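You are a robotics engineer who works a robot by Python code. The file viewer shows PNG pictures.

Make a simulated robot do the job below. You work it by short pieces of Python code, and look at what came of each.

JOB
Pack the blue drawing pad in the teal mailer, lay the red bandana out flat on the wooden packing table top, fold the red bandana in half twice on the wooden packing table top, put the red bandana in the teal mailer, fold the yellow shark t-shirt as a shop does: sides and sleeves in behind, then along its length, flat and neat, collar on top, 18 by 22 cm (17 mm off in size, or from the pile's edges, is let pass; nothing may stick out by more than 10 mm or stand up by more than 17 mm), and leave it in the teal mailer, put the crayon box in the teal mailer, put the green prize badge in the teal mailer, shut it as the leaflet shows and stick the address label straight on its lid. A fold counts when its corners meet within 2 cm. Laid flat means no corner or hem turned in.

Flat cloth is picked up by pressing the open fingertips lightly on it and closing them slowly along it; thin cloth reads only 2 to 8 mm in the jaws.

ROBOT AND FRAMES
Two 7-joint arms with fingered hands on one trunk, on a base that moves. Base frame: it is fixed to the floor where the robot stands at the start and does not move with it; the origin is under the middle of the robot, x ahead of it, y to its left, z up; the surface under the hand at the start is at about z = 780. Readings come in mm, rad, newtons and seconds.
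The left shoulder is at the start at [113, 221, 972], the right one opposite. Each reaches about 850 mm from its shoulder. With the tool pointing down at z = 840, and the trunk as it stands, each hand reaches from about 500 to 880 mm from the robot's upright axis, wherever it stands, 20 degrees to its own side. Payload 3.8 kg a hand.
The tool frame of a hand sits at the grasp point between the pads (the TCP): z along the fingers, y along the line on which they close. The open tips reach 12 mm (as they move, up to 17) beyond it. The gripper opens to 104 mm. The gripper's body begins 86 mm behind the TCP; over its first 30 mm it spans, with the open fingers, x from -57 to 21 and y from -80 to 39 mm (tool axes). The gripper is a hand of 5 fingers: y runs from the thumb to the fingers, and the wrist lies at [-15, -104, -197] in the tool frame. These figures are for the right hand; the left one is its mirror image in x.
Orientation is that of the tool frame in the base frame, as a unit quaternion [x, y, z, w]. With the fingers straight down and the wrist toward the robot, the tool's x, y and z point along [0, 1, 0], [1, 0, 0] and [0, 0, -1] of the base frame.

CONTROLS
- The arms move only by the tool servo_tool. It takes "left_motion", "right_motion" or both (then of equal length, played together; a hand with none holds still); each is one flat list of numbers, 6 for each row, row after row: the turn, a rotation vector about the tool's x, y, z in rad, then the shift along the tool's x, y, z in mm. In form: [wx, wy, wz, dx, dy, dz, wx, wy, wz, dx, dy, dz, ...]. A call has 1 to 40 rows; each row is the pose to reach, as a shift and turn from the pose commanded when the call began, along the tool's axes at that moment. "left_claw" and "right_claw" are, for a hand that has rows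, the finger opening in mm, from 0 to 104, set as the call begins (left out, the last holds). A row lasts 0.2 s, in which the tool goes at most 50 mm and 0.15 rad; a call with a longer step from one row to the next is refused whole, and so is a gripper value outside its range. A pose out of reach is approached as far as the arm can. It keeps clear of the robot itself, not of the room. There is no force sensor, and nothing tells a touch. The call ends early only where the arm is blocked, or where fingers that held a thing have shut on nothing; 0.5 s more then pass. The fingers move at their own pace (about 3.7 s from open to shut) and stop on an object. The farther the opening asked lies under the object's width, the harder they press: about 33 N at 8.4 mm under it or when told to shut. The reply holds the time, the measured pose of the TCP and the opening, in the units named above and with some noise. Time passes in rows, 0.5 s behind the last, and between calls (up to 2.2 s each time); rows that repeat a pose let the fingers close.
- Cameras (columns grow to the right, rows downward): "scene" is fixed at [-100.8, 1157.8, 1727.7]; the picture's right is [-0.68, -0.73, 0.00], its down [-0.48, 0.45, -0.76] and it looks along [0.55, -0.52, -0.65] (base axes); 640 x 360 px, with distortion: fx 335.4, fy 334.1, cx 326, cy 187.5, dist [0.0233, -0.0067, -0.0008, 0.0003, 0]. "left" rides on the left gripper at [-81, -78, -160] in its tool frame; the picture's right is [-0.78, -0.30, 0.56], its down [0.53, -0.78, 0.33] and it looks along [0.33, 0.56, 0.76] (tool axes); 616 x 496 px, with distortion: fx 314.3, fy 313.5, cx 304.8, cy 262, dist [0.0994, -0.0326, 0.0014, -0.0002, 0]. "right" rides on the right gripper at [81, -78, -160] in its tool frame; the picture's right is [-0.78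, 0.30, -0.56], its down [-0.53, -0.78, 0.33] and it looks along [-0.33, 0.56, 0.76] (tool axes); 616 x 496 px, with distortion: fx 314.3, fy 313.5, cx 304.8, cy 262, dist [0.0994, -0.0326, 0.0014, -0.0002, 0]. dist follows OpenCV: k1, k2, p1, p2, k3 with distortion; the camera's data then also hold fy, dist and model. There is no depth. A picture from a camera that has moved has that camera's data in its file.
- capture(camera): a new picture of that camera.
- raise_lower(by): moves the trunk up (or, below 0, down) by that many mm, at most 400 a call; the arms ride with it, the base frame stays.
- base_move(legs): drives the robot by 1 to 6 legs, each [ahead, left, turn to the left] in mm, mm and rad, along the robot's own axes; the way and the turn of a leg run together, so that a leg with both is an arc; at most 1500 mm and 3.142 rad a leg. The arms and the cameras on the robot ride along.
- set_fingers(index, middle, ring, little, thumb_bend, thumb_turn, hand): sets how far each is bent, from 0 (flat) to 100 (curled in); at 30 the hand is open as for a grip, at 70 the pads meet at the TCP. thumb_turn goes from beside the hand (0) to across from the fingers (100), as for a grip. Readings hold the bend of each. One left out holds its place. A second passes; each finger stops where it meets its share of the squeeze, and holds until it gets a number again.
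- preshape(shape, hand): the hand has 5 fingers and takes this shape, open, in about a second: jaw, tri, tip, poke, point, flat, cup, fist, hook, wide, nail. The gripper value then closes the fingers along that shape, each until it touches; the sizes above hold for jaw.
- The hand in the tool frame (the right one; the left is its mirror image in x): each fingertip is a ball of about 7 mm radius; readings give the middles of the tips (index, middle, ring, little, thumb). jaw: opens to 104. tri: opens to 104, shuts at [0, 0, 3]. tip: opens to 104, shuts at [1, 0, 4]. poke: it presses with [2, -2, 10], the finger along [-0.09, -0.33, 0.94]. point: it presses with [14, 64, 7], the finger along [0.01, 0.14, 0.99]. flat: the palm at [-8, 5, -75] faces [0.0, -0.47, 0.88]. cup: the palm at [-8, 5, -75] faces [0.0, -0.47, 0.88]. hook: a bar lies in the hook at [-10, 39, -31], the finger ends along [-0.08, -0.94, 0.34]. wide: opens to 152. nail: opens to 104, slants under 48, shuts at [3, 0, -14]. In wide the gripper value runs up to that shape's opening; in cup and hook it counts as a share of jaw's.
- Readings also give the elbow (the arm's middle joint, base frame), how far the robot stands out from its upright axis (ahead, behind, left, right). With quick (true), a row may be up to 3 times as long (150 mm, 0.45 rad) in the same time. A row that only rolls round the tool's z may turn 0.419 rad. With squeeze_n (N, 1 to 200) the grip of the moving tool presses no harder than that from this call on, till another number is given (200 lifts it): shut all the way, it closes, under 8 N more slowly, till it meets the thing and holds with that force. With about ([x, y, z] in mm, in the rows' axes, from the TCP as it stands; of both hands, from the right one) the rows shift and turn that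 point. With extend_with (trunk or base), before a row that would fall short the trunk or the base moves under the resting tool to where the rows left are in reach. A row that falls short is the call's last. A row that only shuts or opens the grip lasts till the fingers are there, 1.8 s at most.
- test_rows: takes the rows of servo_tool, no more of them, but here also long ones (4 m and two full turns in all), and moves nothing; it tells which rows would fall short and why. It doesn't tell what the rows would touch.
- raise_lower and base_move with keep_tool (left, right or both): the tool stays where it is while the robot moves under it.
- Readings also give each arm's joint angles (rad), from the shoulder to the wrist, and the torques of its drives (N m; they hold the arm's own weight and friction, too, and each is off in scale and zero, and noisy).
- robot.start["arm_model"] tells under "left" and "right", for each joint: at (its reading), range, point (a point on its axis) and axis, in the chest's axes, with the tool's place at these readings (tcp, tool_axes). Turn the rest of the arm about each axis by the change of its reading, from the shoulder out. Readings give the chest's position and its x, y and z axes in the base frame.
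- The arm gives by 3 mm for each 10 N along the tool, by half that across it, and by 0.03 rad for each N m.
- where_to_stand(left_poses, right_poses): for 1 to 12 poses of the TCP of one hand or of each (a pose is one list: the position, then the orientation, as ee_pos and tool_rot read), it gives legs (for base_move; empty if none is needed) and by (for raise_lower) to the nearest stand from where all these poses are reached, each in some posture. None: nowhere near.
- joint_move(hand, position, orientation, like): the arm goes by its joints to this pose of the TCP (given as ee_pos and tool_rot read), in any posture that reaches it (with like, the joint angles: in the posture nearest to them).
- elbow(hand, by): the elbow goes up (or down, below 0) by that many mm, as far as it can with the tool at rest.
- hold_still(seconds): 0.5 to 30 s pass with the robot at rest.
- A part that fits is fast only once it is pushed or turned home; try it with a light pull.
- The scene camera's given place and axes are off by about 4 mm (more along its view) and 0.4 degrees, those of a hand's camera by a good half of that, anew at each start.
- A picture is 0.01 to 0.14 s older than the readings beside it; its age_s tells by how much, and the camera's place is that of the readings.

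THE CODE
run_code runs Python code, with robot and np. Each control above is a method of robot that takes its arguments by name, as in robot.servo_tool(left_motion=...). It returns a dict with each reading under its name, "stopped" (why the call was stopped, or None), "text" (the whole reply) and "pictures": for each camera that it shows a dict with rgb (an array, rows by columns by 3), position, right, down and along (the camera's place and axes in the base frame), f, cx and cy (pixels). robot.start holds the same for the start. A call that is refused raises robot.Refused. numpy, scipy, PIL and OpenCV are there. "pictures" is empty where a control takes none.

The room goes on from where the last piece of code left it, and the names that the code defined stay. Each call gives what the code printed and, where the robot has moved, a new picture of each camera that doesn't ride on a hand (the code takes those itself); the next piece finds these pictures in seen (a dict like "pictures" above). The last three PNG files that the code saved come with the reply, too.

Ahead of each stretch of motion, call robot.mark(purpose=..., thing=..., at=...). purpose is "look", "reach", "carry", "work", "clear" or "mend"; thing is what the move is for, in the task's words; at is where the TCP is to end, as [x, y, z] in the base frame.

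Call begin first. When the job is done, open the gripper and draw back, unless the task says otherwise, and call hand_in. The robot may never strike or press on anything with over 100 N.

Request:
begin()

```text
The code runs in /workdir/runs/start0.
clock: 0.0
left_ee_pos: [357.2, 482.1, 1039.9]
left_tool_rot: [0.708, 0.706, -0.001, -0.002]
left_finger_gap: 103.7
left_shape: jaw
left_bend: [30.0, 30.0, 30.0, 30.0, 30.0, 97.0]
left_fingertips: [[-6.2, 57.3, 2.7], [11.1, 58.1, 4.5], [27.9, 60.0, -0.3], [42.6, 56.8, -19.0], [0.0, -59.0, 1.9]]
left_joint angles: [-0.967, 1.292, 2.278, 1.909, 1.782, -1.822, 0.124]
left_joint torques: [2.3, 1.95, 4.66, -0.83, -0.15, 0.82, 0.01]
left_elbow: [51.1, 507.9, 976.8]
right_ee_pos: [493.8, 66.9, 1108.0]
right_tool_rot: [0.708, 0.706, 0.002, -0.002]
right_finger_gap: 103.7
right_shape: jaw
right_bend: [30.0, 30.0, 30.0, 30.0, 30.0, 97.0]
right_fingertips: [[5.9, 57.7, 3.4], [-11.5, 59.4, 3.9], [-27.8, 59.0, 0.3], [-43.7, 56.9, -19.4], [-0.8, -59.2, 1.6]]
right_joint angles: [2.684, 0.176, -1.398, 1.408, -1.506, 1.77, -1.888]
right_joint torques: [10.71, 3.71, 6.0, -2.76, -0.68, -0.11, 0.1]
right_elbow: [325.0, -244.0, 1173.0]
trunk travel left (down, up): [-77.0, 379.0]
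robot x, y, heading: [1.4, -1.5, -0.0]
stands out: [570.0, 320.0, 570.0, 310.0]
chest position: [75.9, -0.1, 986.7]
chest axes: [[0.9311, -0.0001, -0.3648], [0.0, 1.0, -0.0001], [0.3648, 0.0001, 0.9311]]
at 0 s; pictures: scene
```

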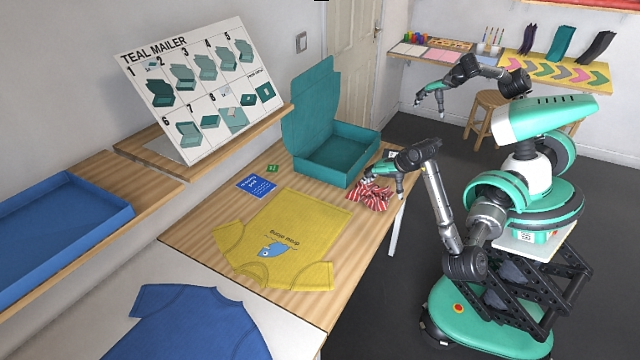

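```python
from PIL import Image
import cv2, os
print(robot.start.keys())
print(robot.start['arm_model'])
P={}
for c in ['scene','left','right']:
    r=robot.capture(camera=c)
    P[c]=r['pictures'][c]
    print({k:v for k,v in P[c].items() if k!='rgb'})
Image.fromarray(P['scene']['rgb']).resize((1920,1080),Image.LANCZOS).save('s.png')
Image.fromarray(P['left']['rgb']).resize((1232,992),Image.LANCZOS).save('l.png')
Image.fromarray(P['right']['rgb']).resize((1232,992),Image.LANCZOS).save('r.png')
print(os.getcwd(), os.listdir('.'))
```

```text
dict_keys(['stopped', 'text', 'clock', 'left_ee_pos', 'left_tool_rot', 'left_finger_gap', 'left_shape', 'left_bend', 'left_fingertips', 'left_joint angles', 'left_joint torques', 'left_elbow', 'right_ee_pos', 'right_tool_rot', 'right_finger_gap', 'right_shape', 'right_bend', 'right_fingertips', 'right_joint angles', 'right_joint torques', 'right_elbow', 'trunk travel left (down, up)', 'robot x, y, heading', 'stands out', 'chest position', 'chest axes', 'pictures', 'arm_model'])
{'left': {'at': [-0.96709, 1.29189, 2.27765, 1.90956, 1.78268, -1.82143, 0.12409], 'range': [[-1.15192, 2.96706], [-0.40143, 2.56563], [-2.56563, 2.56563], [0.03491, 2.51327], [-2.86234, 2.86234], [-2.00713, 2.00713], [-3.00197, 3.00197]], 'point': [[39.6, 151.9, 0.2], [39.6, 221.0, 0.2], [19.8, 305.2, -13.5], [-19.7, 507.9, -17.3], [7.2, 524.0, 87.1], [73.0, 496.7, 298.5], [119.7, 496.8, 269.5]], 'axis': [[0.0001, -1.0, -0.0001], [0.568, 0.0001, -0.8231], [0.2267, -0.9613, 0.1563], [0.9457, 0.1789, -0.2712], [-0.2948, 0.122, -0.9477], [-0.0655, -0.9921, -0.1074], [-0.8504, -0.0008, 0.5261]], 'slides': [False, False, False, False, False, False, False], 'tcp': [241.8, 482.0, 152.5], 'tool_axes': [[0.0004, 1.0, 0.0021], [0.932, -0.0011, 0.3625], [0.3625, 0.0018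, -0.932]]}, 'right': {'at': [2.68467, 0.17715, -1.39836, 1.40918, -1.50657, 1.77011, -1.88845], 'range': [[-1.15192, 2.96706], [-0.40143, 2.56563], [-2.56563, 2.56563], [0.03491, 2.51327], [-2.86234, 2.86234], [-2.00713, 2.00713], [-3.00197, 3.00197]], 'point': [[39.6, -152.2, 0.1], [39.6, -221.2, 0.1], [77.7, -236.7, 77.5], [164.1, -244.0, 265.0], [176.4, -156.3, 328.6], [175.0, 50.8, 411.3], [221.8, 50.9, 382.4]], 'axis': [[0.0001, -1.0, -0.0001], [0.8976, 0.0001, -0.4409], [0.434, -0.1763, 0.8835], [-0.8976, -0.1689, 0.4072], [-0.0066, 0.9287, 0.3708], [-0.4975, 0.3186, -0.8068], [0.8516, 0.0021, -0.5243]], 'slides': [False, False, False, False, False, False, False], 'tcp': [344.1, 66.5, 265.8], 'tool_axes': [[0.0017, 1.0, 0.0067], [0.9312, -0.004, 0.3645], [0.3646, 0.0056, -0.9312]]}}
{'position': array([-100.8, 1157.8, 1727.7]), 'right': array([-0.6825, -0.7309,  0.    ]), 'down': array([-0.4786,  0.4469, -0.7558]), 'along': array([ 0.5524, -0.5158, -0.6548]), 'f': 335.4, 'cx': 326.0, 'cy': 187.5, 'fy': 334.1, 'dist': array([ 0.0233, -0.0067, -0.0008,  0.0003,  0.    ]), 'model': 'radial', 'age_s': 0.111}
{'position': array([ 279.3,  401. , 1199.2]), 'right': array([-0.2979, -0.7752, -0.557 ]), 'down': array([-0.7767,  0.5361, -0.3306]), 'along': array([ 0.5549,  0.3342, -0.7619]), 'f': 314.3, 'cx': 304.8, 'cy': 262.0, 'fy': 313.5, 'dist': array([ 0.0994, -0.0326,  0.0014, -0.0002,  0.    ]), 'model': 'radial', 'age_s': 0.127}
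{'position': array([ 416.7,  146.3, 1268.2]), 'right': array([ 0.2926, -0.78  ,  0.5532]), 'down': array([-0.7789, -0.53  , -0.3353]), 'along': array([ 0.5547, -0.3328, -0.7626]), 'f': 314.3, 'cx': 304.8, 'cy': 262.0, 'fy': 313.5, 'dist': array([ 0.0994, -0.0326,  0.0014, -0.0002,  0.    ]), 'model': 'radial', 'age_s': 0.138}
/workdir/runs/start0 ['now.json', '.link', 'r.png', '.new', '.mark', 's.png', '.shown', 'l.png', 'printed.txt', 'pics']
at 0 s; pictures: s.png, l.png, r.png
```

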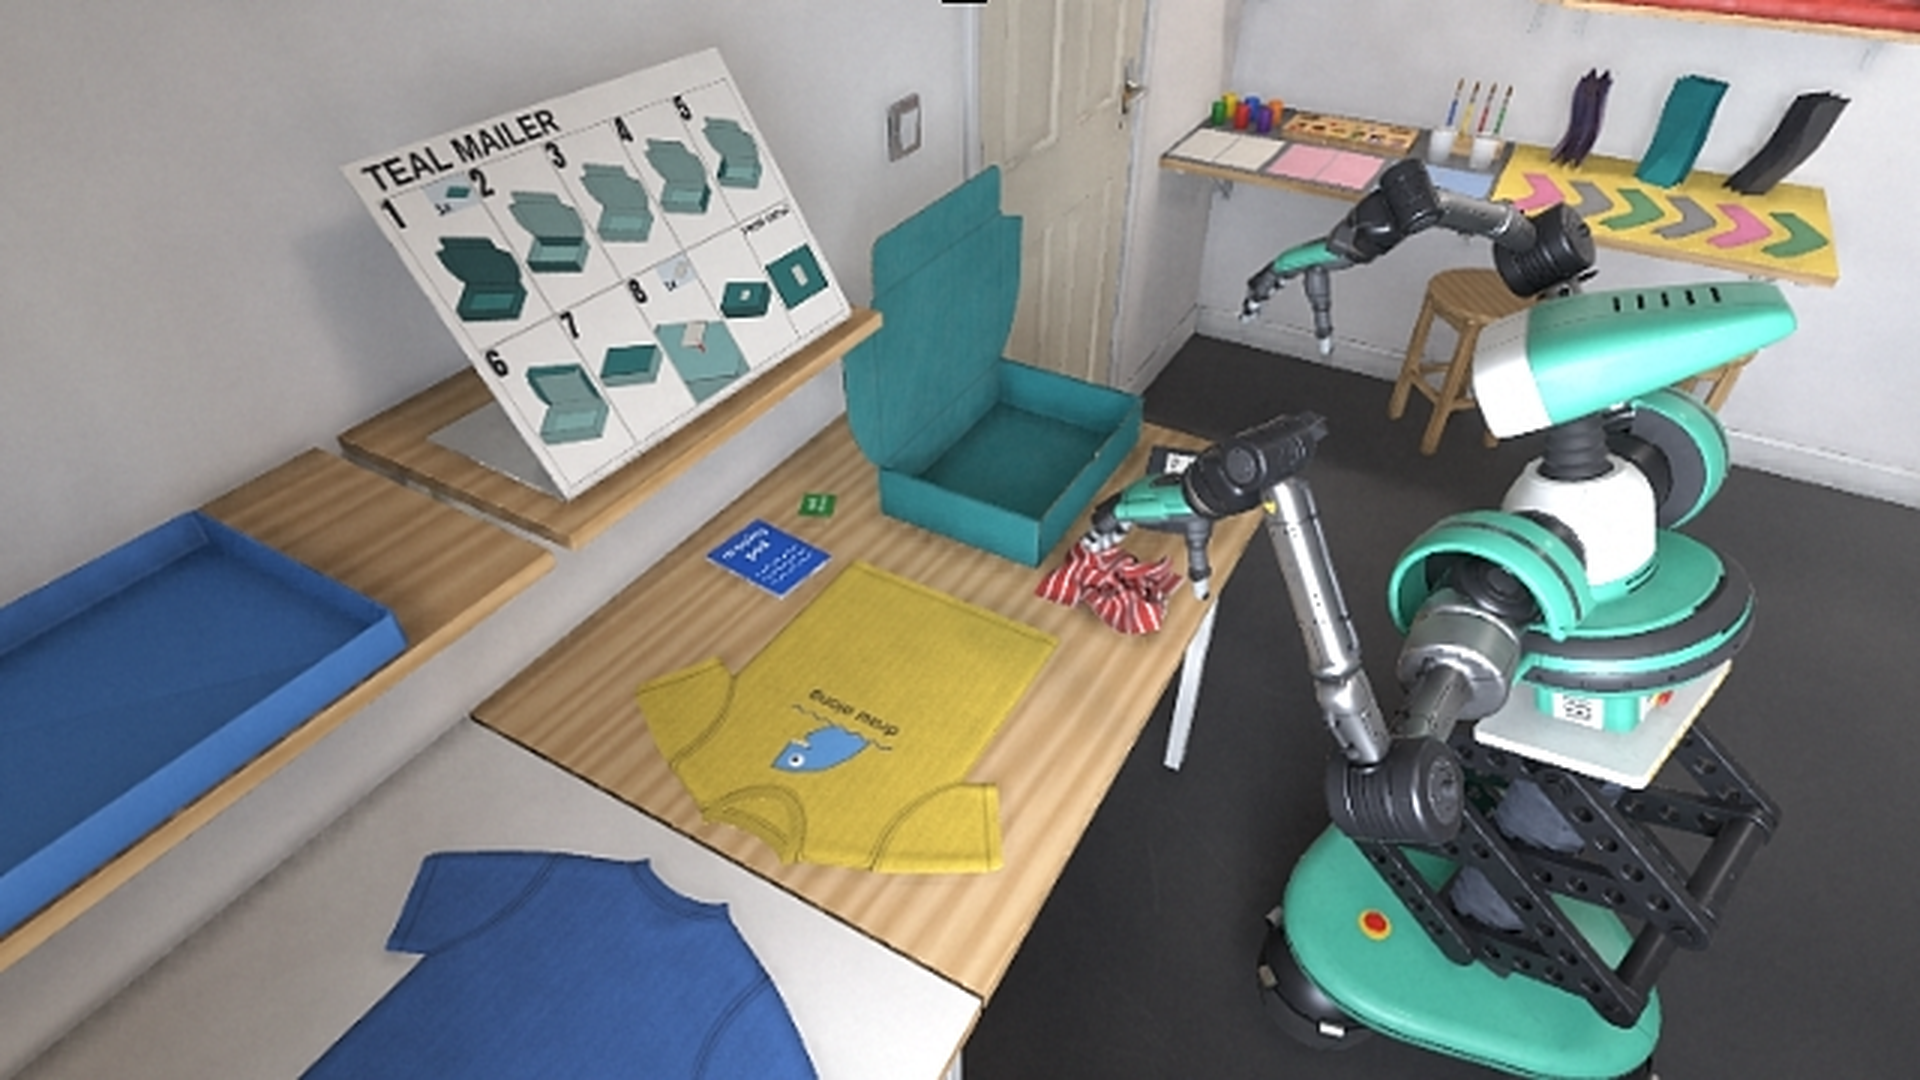

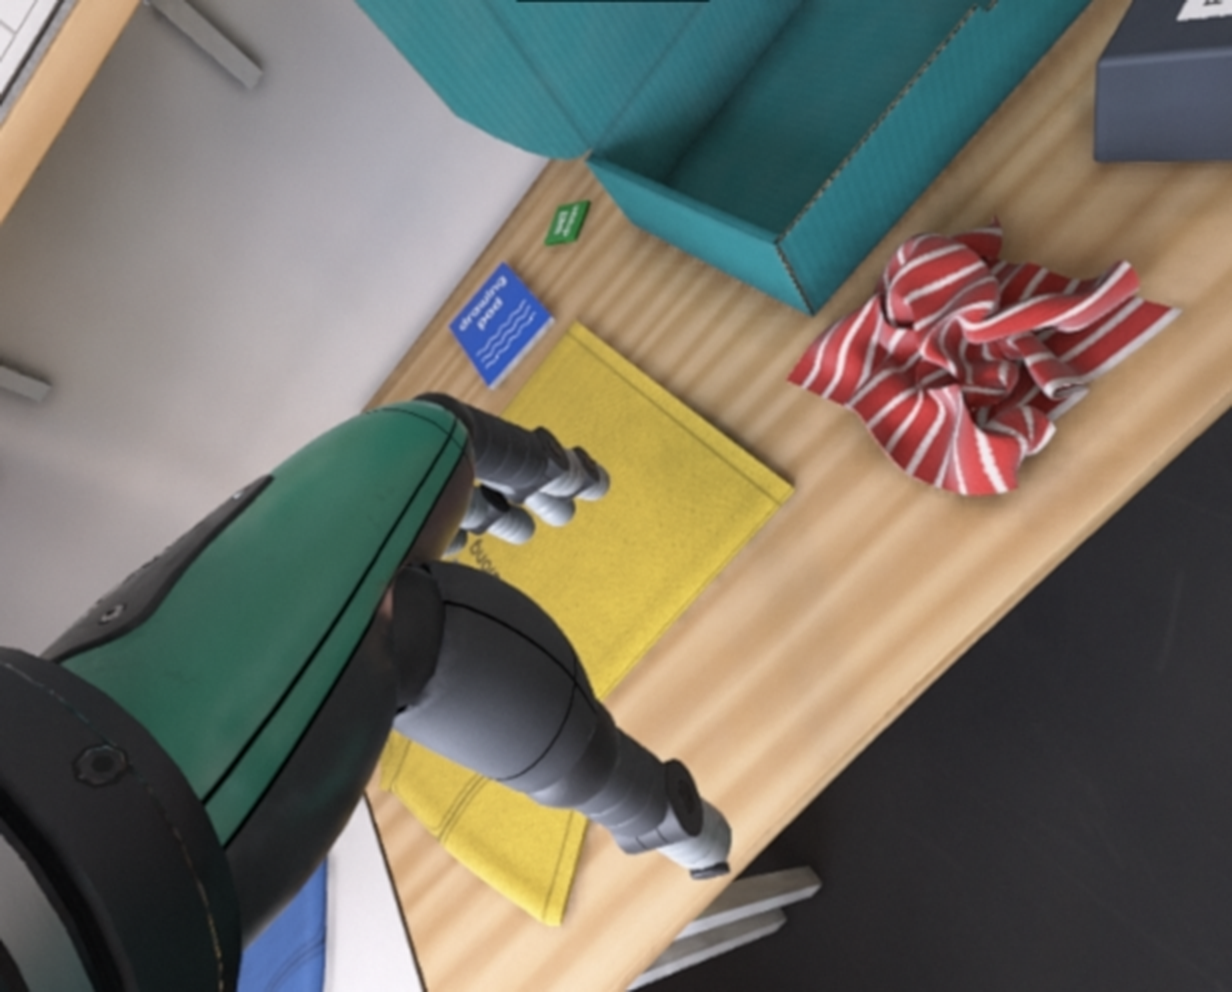

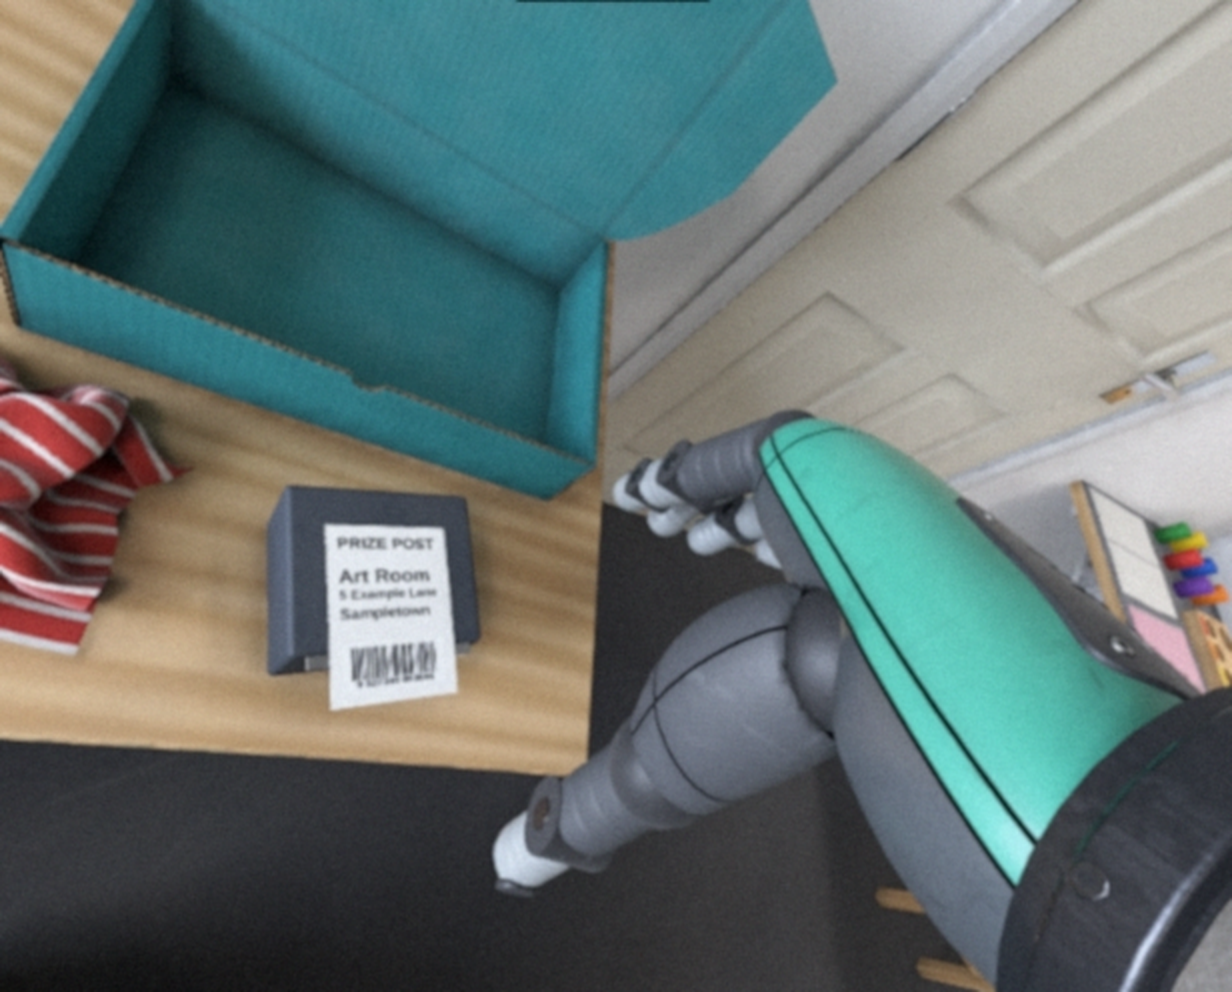

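```python
lib = r'''
import numpy as np, cv2
from PIL import Image, ImageDraw
from scipy.spatial.transform import Rotation as Rot, Slerp
np.set_printoptions(precision=1, suppress=True, linewidth=160)
def cam_R(p):
    M=np.array([p['right'],p['down'],p['along']],float)
    u,s,vt=np.linalg.svd(M); return u@vt
def Kmat(p): return np.array([[p['f'],0,p['cx']],[0,p.get('fy',p['f']),p['cy']],[0,0,1.]])
def proj(p,X):
    X=np.asarray(X,float); sh=X.shape[:-1]; X=X.reshape(-1,3)
    Y=(X-p['position'])@cam_R(p).T
    z=np.where(Y[:,2]>1,Y[:,2],np.nan)
    x=Y[:,0]/z;y=Y[:,1]/z;r2=x*x+y*y
    r2=np.where(r2>2.6,np.nan,r2)
    k1,k2,p1,p2,k3=p['dist']
    d=1+k1*r2+k2*r2**2+k3*r2**3
    xd=x*d+2*p1*x*y+p2*(r2+2*x*x); yd=y*d+p1*(r2+2*y*y)+2*p2*x*y
    return np.stack([p['f']*xd+p['cx'],p['fy']*yd+p['cy']],-1).reshape(sh+(2,))
def ray(p,uv,s=1):
    uv=(np.array(uv,float)+0.5)/s-0.5
    n=cv2.undistortPointsIter(uv.reshape(-1,1,2),Kmat(p),np.array(p['dist']),None,None,(3,50,1e-9)).reshape(-1,2)
    d=np.c_[n,np.ones(len(n))]@cam_R(p)
    d/=np.linalg.norm(d,axis=1)[:,None]
    return d[0] if uv.ndim==1 else d
def onz(p,uv,z=780,s=1):
    d=ray(p,uv,s); t=(z-p['position'][2])/d[...,2]
    return p['position']+d*np.asarray(t)[...,None]
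def tri(obs):
    A=np.zeros((3,3));b=np.zeros(3);L=[]
    for p,uv,s in obs:
        d=ray(p,uv,s);M=np.eye(3)-np.outer(d,d);A+=M;b+=M@p['position'];L.append((M,p['position']))
    X=np.linalg.solve(A,b)
    return X,[round(float(np.linalg.norm(M@(X-o))),1) for M,o in L]
def cap(c,n=1):
    ps=[robot.capture(camera=c)['pictures'][c] for i in range(n)]
    p=dict(ps[-1]); p['rgb']=np.clip(np.mean([q['rgb'].astype(float) for q in ps],0)+.5,0,255).astype(np.uint8)
    for k in ['position','right','down','along']: p[k]=np.mean([q[k] for q in ps],0)
    return p
def save(p,name,s=2,box=None):
    im=Image.fromarray(p['rgb'])
    if box: im=im.crop(box)
    im=im.resize((int(im.width*s),int(im.height*s)),Image.LANCZOS); im.save(name); return im
def top(p,x0,x1,y0,y1,z=780,s=1.5,name=None,grid=50,marks=None):
    # image up = +x, image left = +y
    W=int((y1-y0)*s);H=int((x1-x0)*s)
    ys=y1-(np.arange(W)+.5)/s; xs=x1-(np.arange(H)+.5)/s
    X=np.stack(list(np.meshgrid(xs,ys,indexing='ij'))+[np.full((H,W),float(z))],-1)
    uv=np.nan_to_num(proj(p,X),nan=-100).astype(np.float32)
    im=cv2.remap(p['rgb'],uv[...,0],uv[...,1],cv2.INTER_CUBIC)
    if name:
        o=im.copy()
        if grid:
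            g=o.copy()
            for x in range(int(np.ceil(x0/grid)*grid),int(x1)+1,grid):
                v=int((x1-x)*s);cv2.line(g,(0,v),(W,v),(0,0,0),1)
            for y in range(int(np.ceil(y0/grid)*grid),int(y1)+1,grid):
                u=int((y1-y)*s);cv2.line(g,(u,0),(u,H),(0,0,0),1)
            o=cv2.addWeighted(o,.7,g,.3,0)
            for x in range(int(np.ceil(x0/grid)*grid),int(x1)+1,grid):
                v=int((x1-x)*s);cv2.putText(o,str(x),(2,v-2),0,.45,(255,0,255),1,cv2.LINE_AA)
            for y in range(int(np.ceil(y0/grid)*grid),int(y1)+1,grid):
                u=int((y1-y)*s);cv2.putText(o,str(y),(u+2,12),0,.45,(255,0,255),1,cv2.LINE_AA)
        for m in (marks or []):
            cv2.drawMarker(o,(int((y1-m[1])*s),int((x1-m[0])*s)),(0,255,0),cv2.MARKER_CROSS,12,1)
        Image.fromarray(o).save(name)
    return im
def view(p,center,right,down,w,h,s,name):
    right=np.array(right,float);down=np.array(down,float)
    a=(np.arange(int(w*s))+.5)/s-w/2;b=(np.arange(int(h*s))+.5)/s-h/2
    X=np.array(center)+a[None,:,None]*right+b[:,None,None]*down
    uv=np.nan_to_num(proj(p,X),nan=-100).astype(np.float32)
    im=cv2.remap(p['rgb'],uv[...,0],uv[...,1],cv2.INTER_CUBIC)
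    if name: Image.fromarray(im).save(name)
    return im
'''
open('lib.py','w').write(lib); exec(lib)
S0=cap('scene',12);L0=cap('left',6);R0=cap('right',6)
top(S0,300,1100,-250,950,name='a.png',s=1.3)
top(L0,300,1100,-250,950,name='b.png',s=1.3)
src=np.float32([[343,168],[716,47],[852,317],[568,497]])/3
dst=np.float32([[20,20],[1420,20],[1420,920],[20,920]])
Image.fromarray(cv2.warpPerspective(S0['rgb'],cv2.getPerspectiveTransform(src,dst),(1440,940),flags=cv2.INTER_LANCZOS4)).save('c.png')
```

```text
at 0 s; pictures: a.png, b.png, c.png
```

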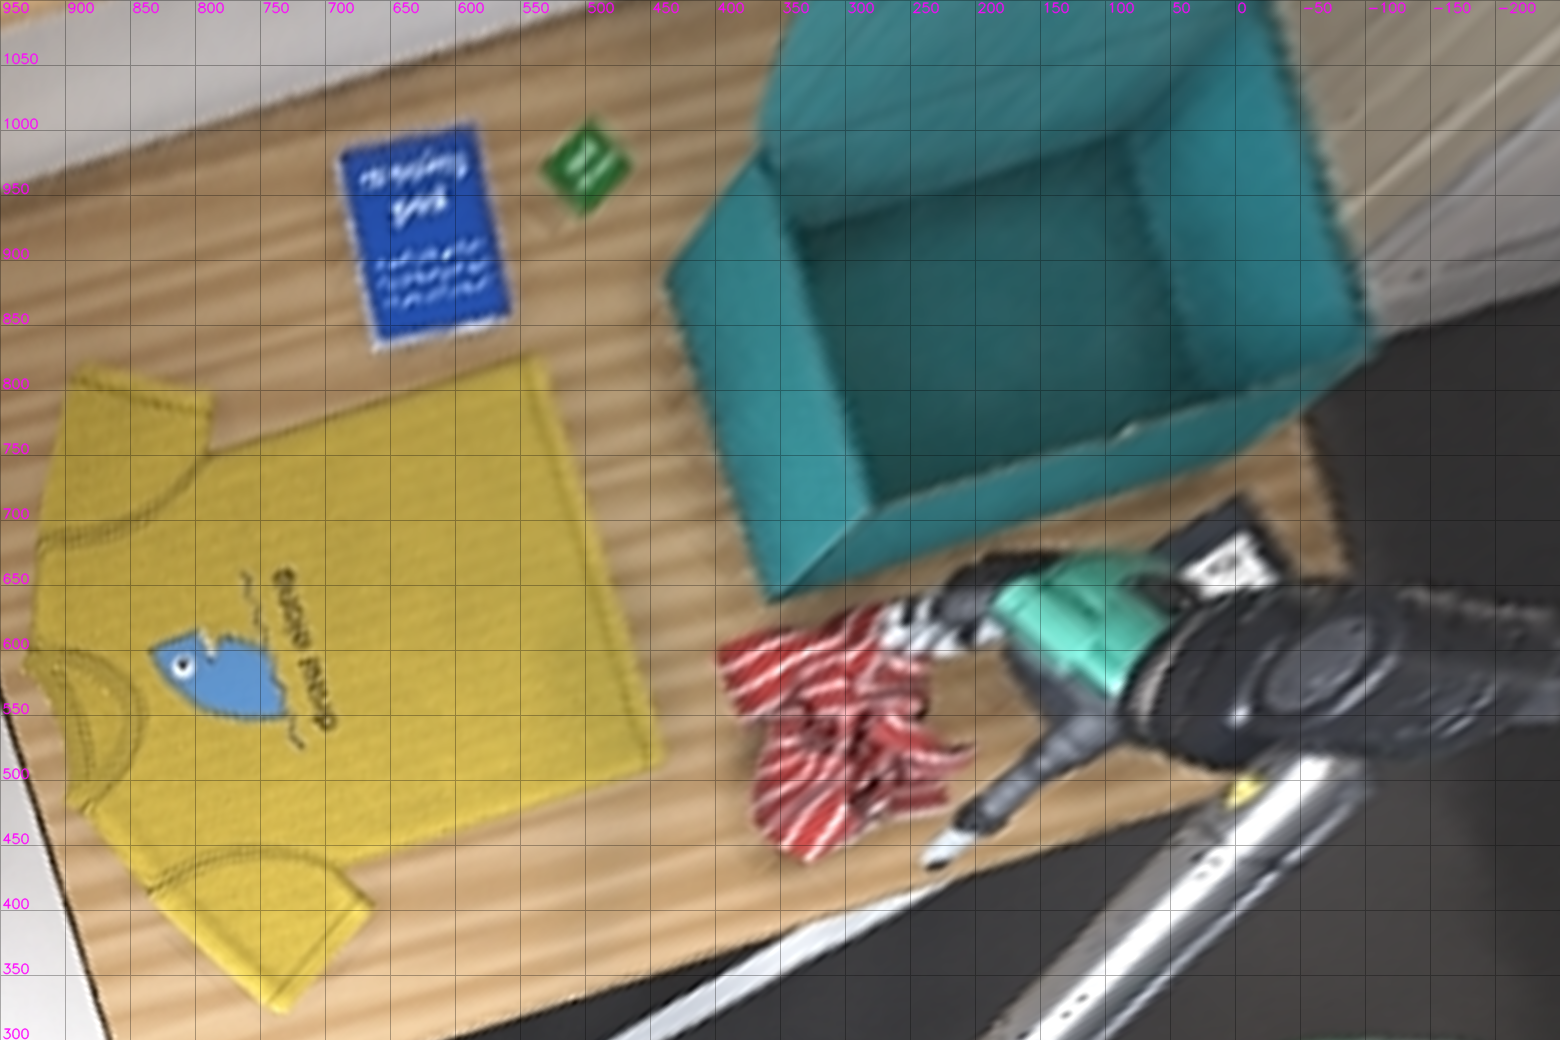

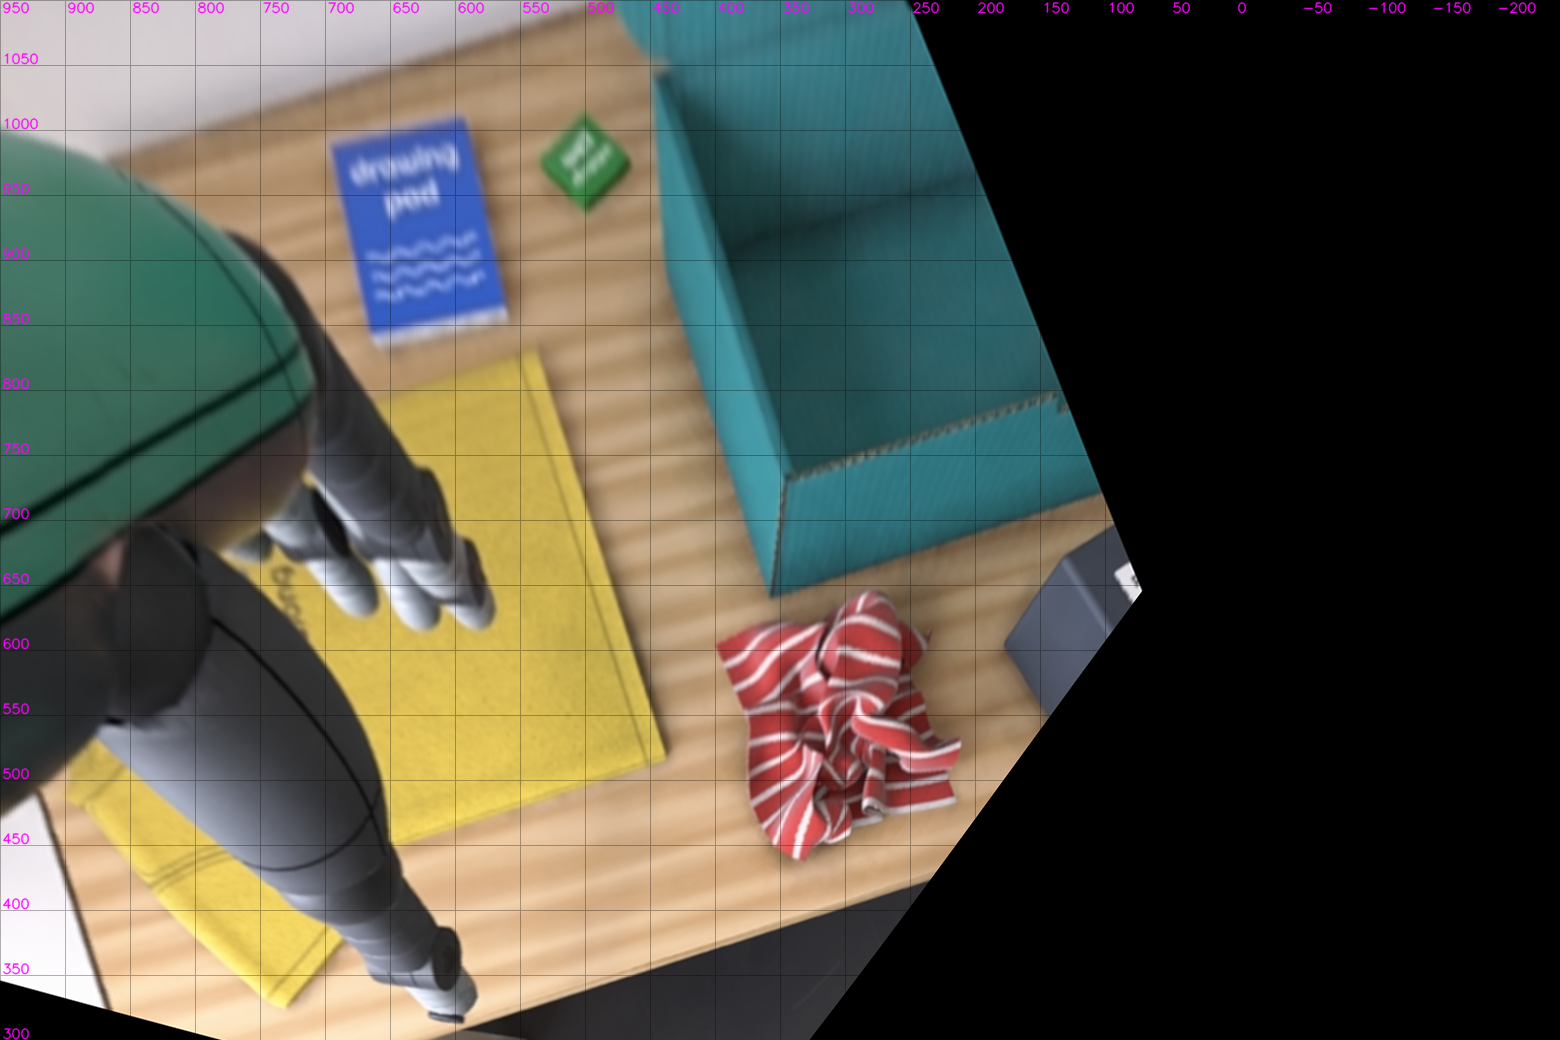

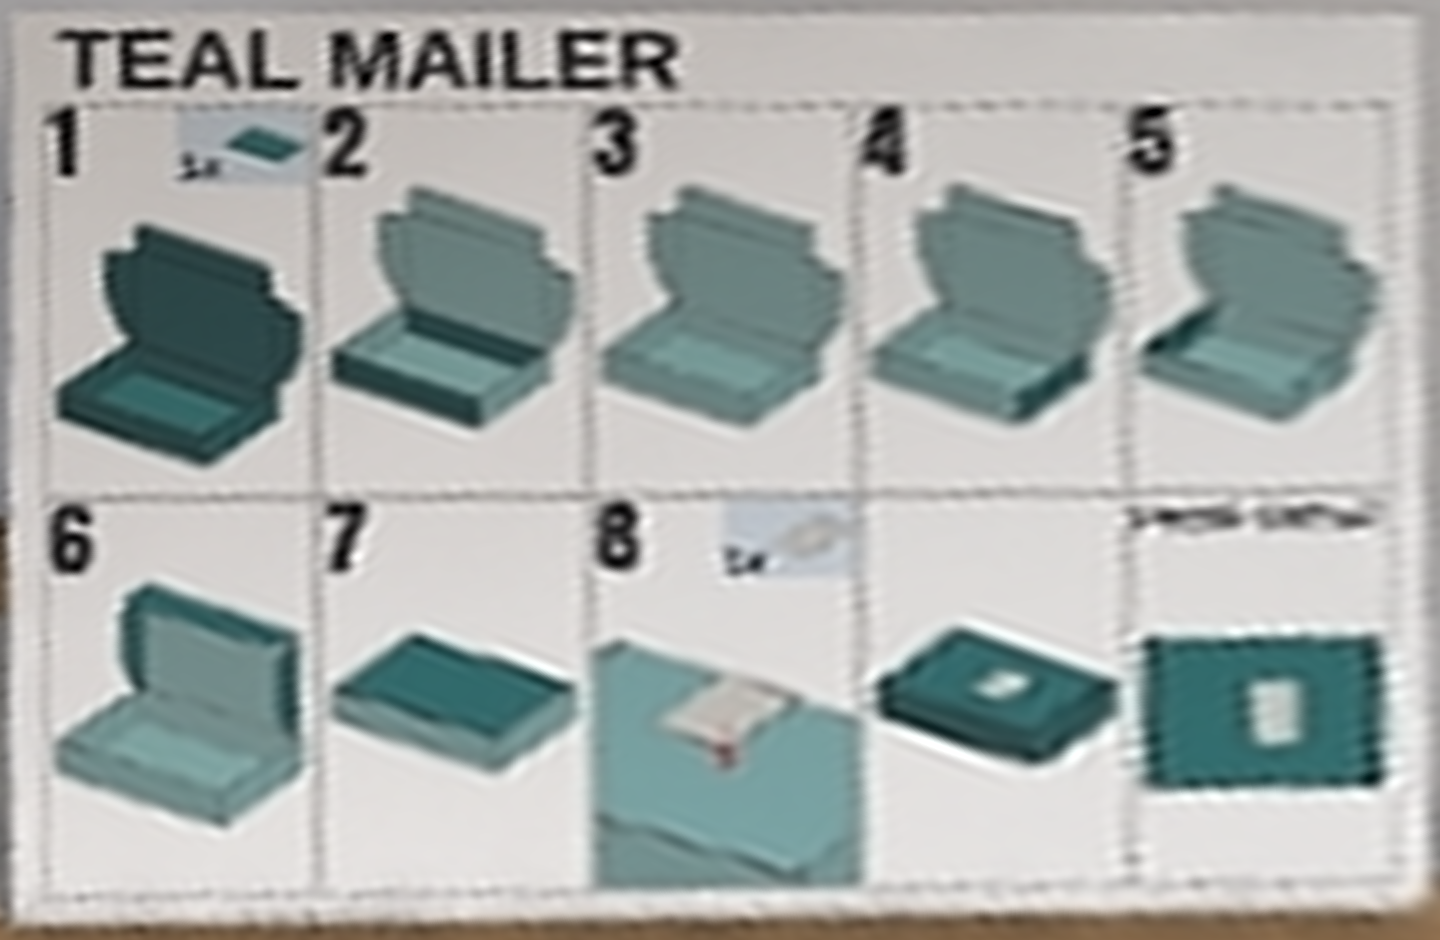

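```python
save(S0,'a.png',6,(370,0,640,150))
save(S0,'b.png',6,(220,40,440,230))
top(R0,350,1150,-250,550,name='c.png',s=1.5)
```

```text
at 0 s; pictures: a.png, b.png, c.png
```

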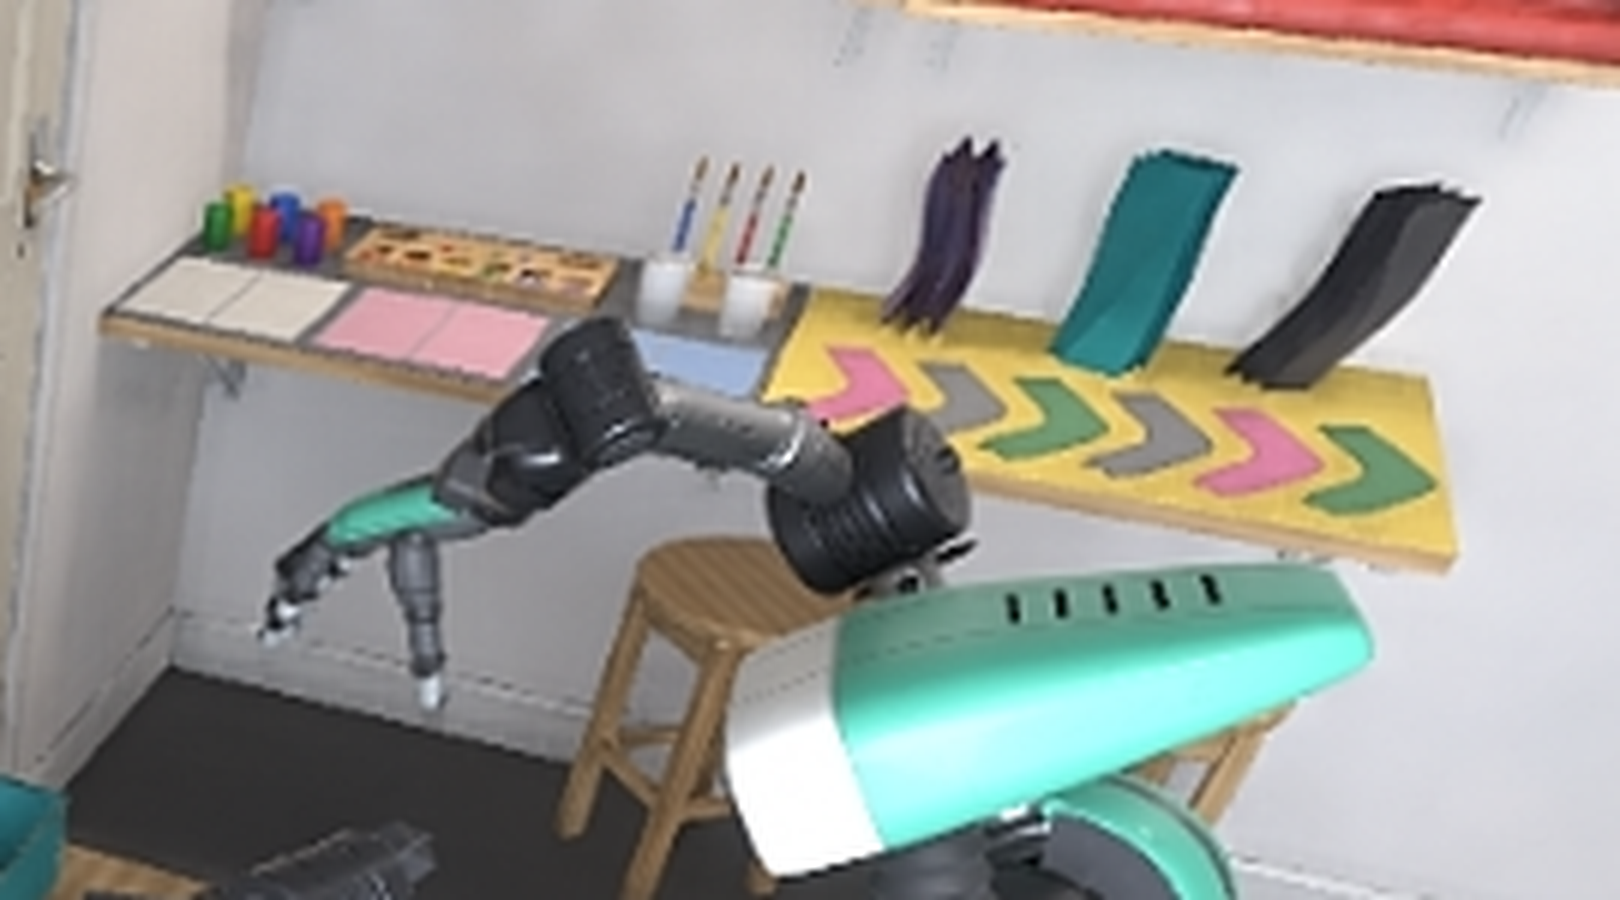

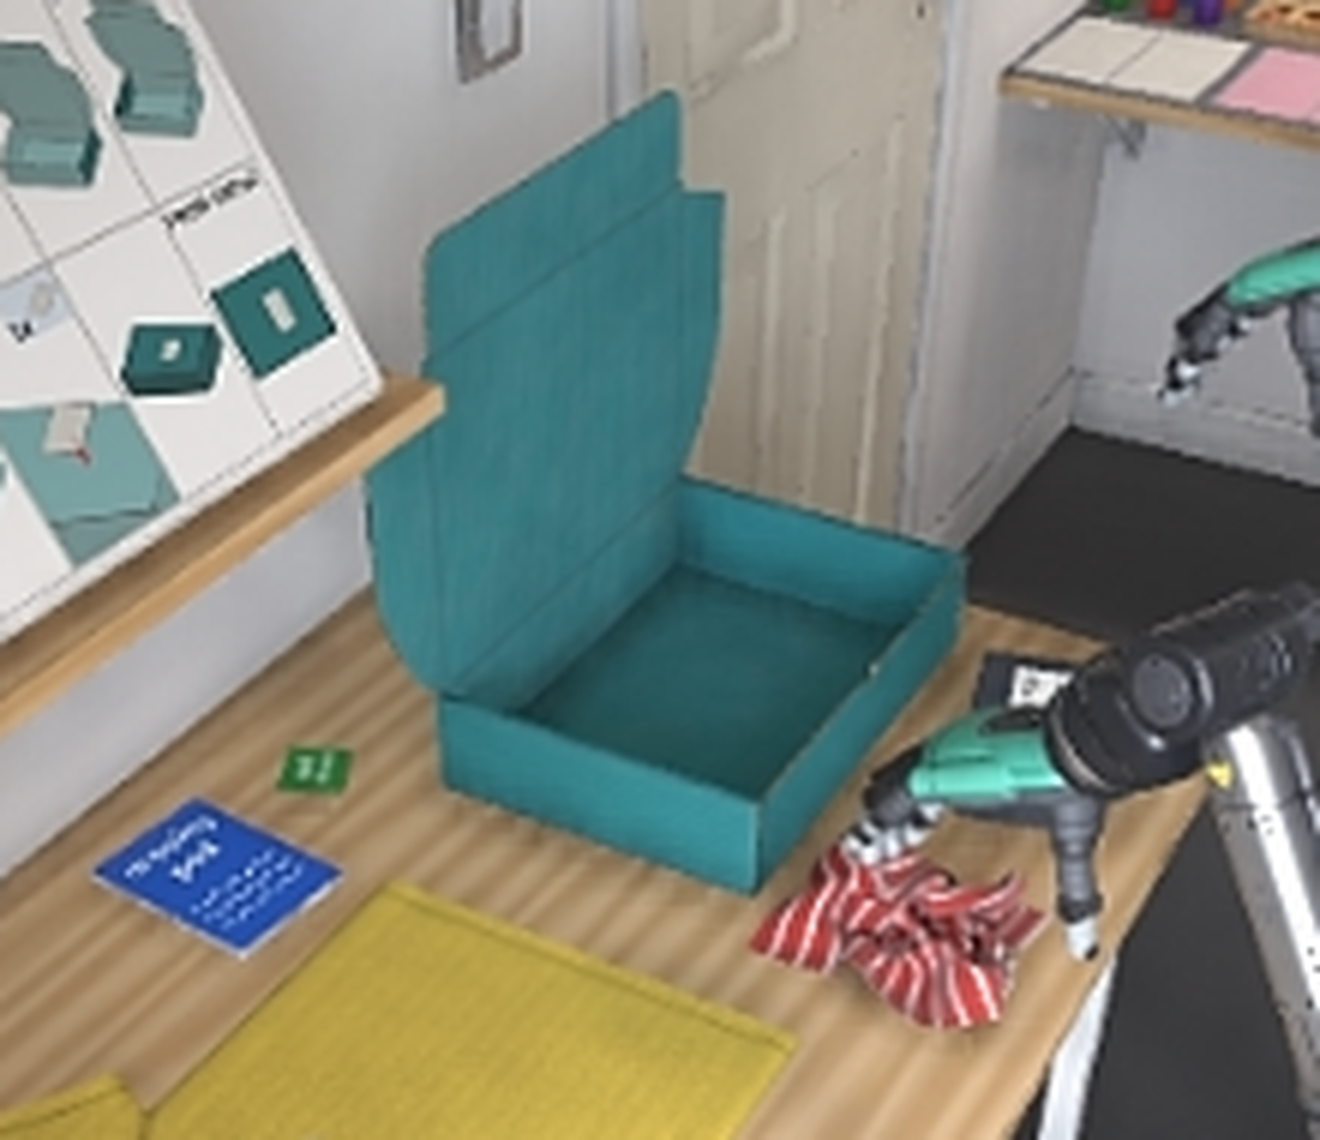

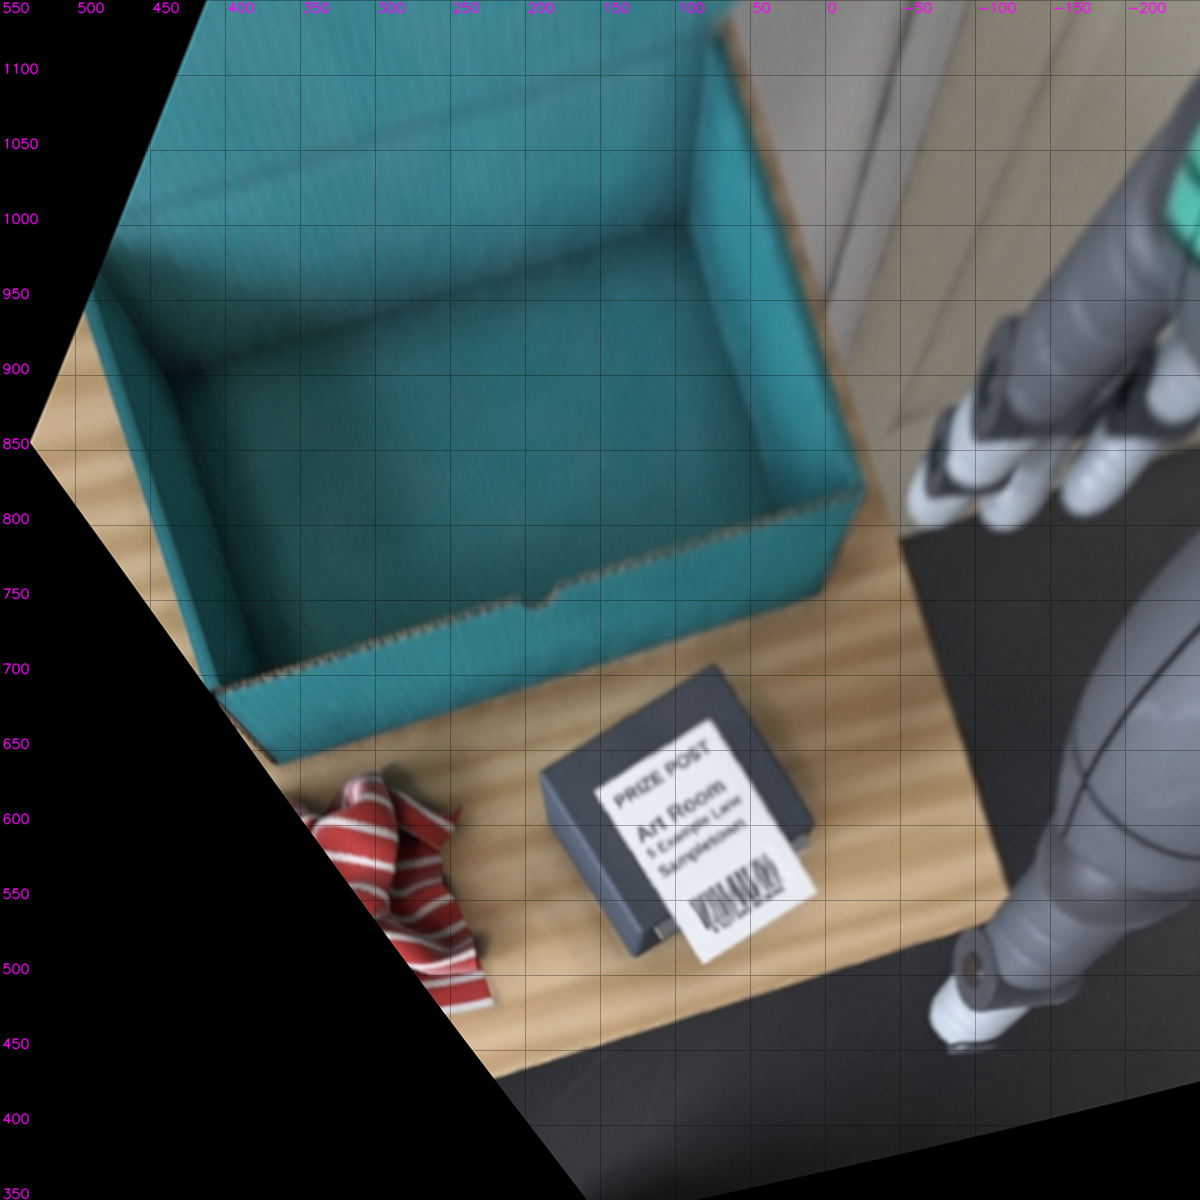

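```python
TH=np.radians(17.7)
RT=Rot.from_euler('z',TH).as_matrix()   # table frame -> base
def T(X): return np.asarray(X,float)@RT
def B(U): return np.asarray(U,float)@RT.T
def tT(obs):
    X,e=tri(obs); return T(X),e
def sb(u,v): return (S0,(220*6+u,40*6+v),6)
print('mailer FL top',tT([sb(760,803),(L0,(779,240),2),(R0,(3,240),2)]))
print('mailer FL bot',tT([sb(752,896),(L0,(813,314),2),(R0,(20,327),2)]))
print('mailer FR top',tT([sb(965,556),(R0,(596,464),2)]))
print('mailer BR top',tT([sb(682,474),(R0,(609,240),2)]))
print('mailer BL top',tT([sb(440,695),(L0,(588,158),2)]))
print('lid flap R',tT([sb(690,470),(R0,(609,240),2)]))
print('pad',tT([sb(243,948),(L0,(490,386),2)]),tT([sb(342,872),(L0,(553,316),2)]),tT([sb(193,797),(L0,(505,263),2)]),tT([sb(93,873),(L0,(449,326),2)]))
print('shirt hem',tT([sb(797,1043),(L0,(795,489),2)]),tT([sb(392,882),(L0,(577,323),2)]))
print('bandana corner',tT([sb(750,945),(L0,(787,379),2)]))
print('disp',tT([sb(986,652),(R0,(466,497),2)]))
def rayplane(p,uv,s,q,a,b,s2):
    n=np.cross(ray(q,a,s2),ray(q,b,s2));d=ray(p,uv,s)
    return p['position']+d*(n@(q['position']-p['position']))/(n@d)
print('shelf',T(rayplane(S0,(880,325),3,L0,(0,222),(143,0),2)),T(rayplane(S0,(574,548),3,L0,(0,222),(143,0),2)))
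print('shelf top',T(rayplane(S0,(880,313),3,L0,(0,135),(95,0),2)),T(rayplane(S0,(572,535),3,L0,(0,135),(95,0),2)))
save(L0,'a.png',6,(200,60,420,220))
save(L0,'b.png',5,(370,80,616,270))
save(S0,'c.png',5,(380,120,640,360))
```

```text
mailer FL top (array([713.8, 147. , 869. ]), [3.0, 2.7, 3.3])
mailer FL bot (array([715.4, 149.3, 785. ]), [3.0, 2.9, 2.8])
mailer FR top (array([ 716.7, -225.5,  864.8]), [3.0, 3.0])
mailer BR top (array([ 973.2, -220.7,  871.9]), [2.6, 2.6])
mailer BL top (array([978.3, 144.1, 863.3]), [0.6, 0.6])
lid flap R (array([ 963.1, -216.3,  880.1]), [2.1, 2.1])
pad (array([994.6, 374.2, 785.3]), [0.0, 0.0]) (array([985.4, 271.2, 782.8]), [0.8, 0.8]) (array([1132.1,  257.2,  782.9]), [1.4, 1.4]) (array([1139.7,  361.5,  784.8]), [0.9, 0.9])
shirt hem (array([626.3, 259.2, 774.1]), [1.4, 1.4]) (array([948.9, 260.9, 780.3]), [0.4, 0.4])
bandana corner (array([692.3, 197.6, 783.6]), [1.0, 1.0])
disp (array([ 655.8, -122. ,  852.3]), [2.9, 2.9])
shelf [ 891.9  239.2 1158.6] [ 892.3  719.  1162.6]
shelf top [ 896.6  230.9 1169.2] [ 874.6  728.3 1191. ]
at 0 s; pictures: a.png, b.png, c.png
```

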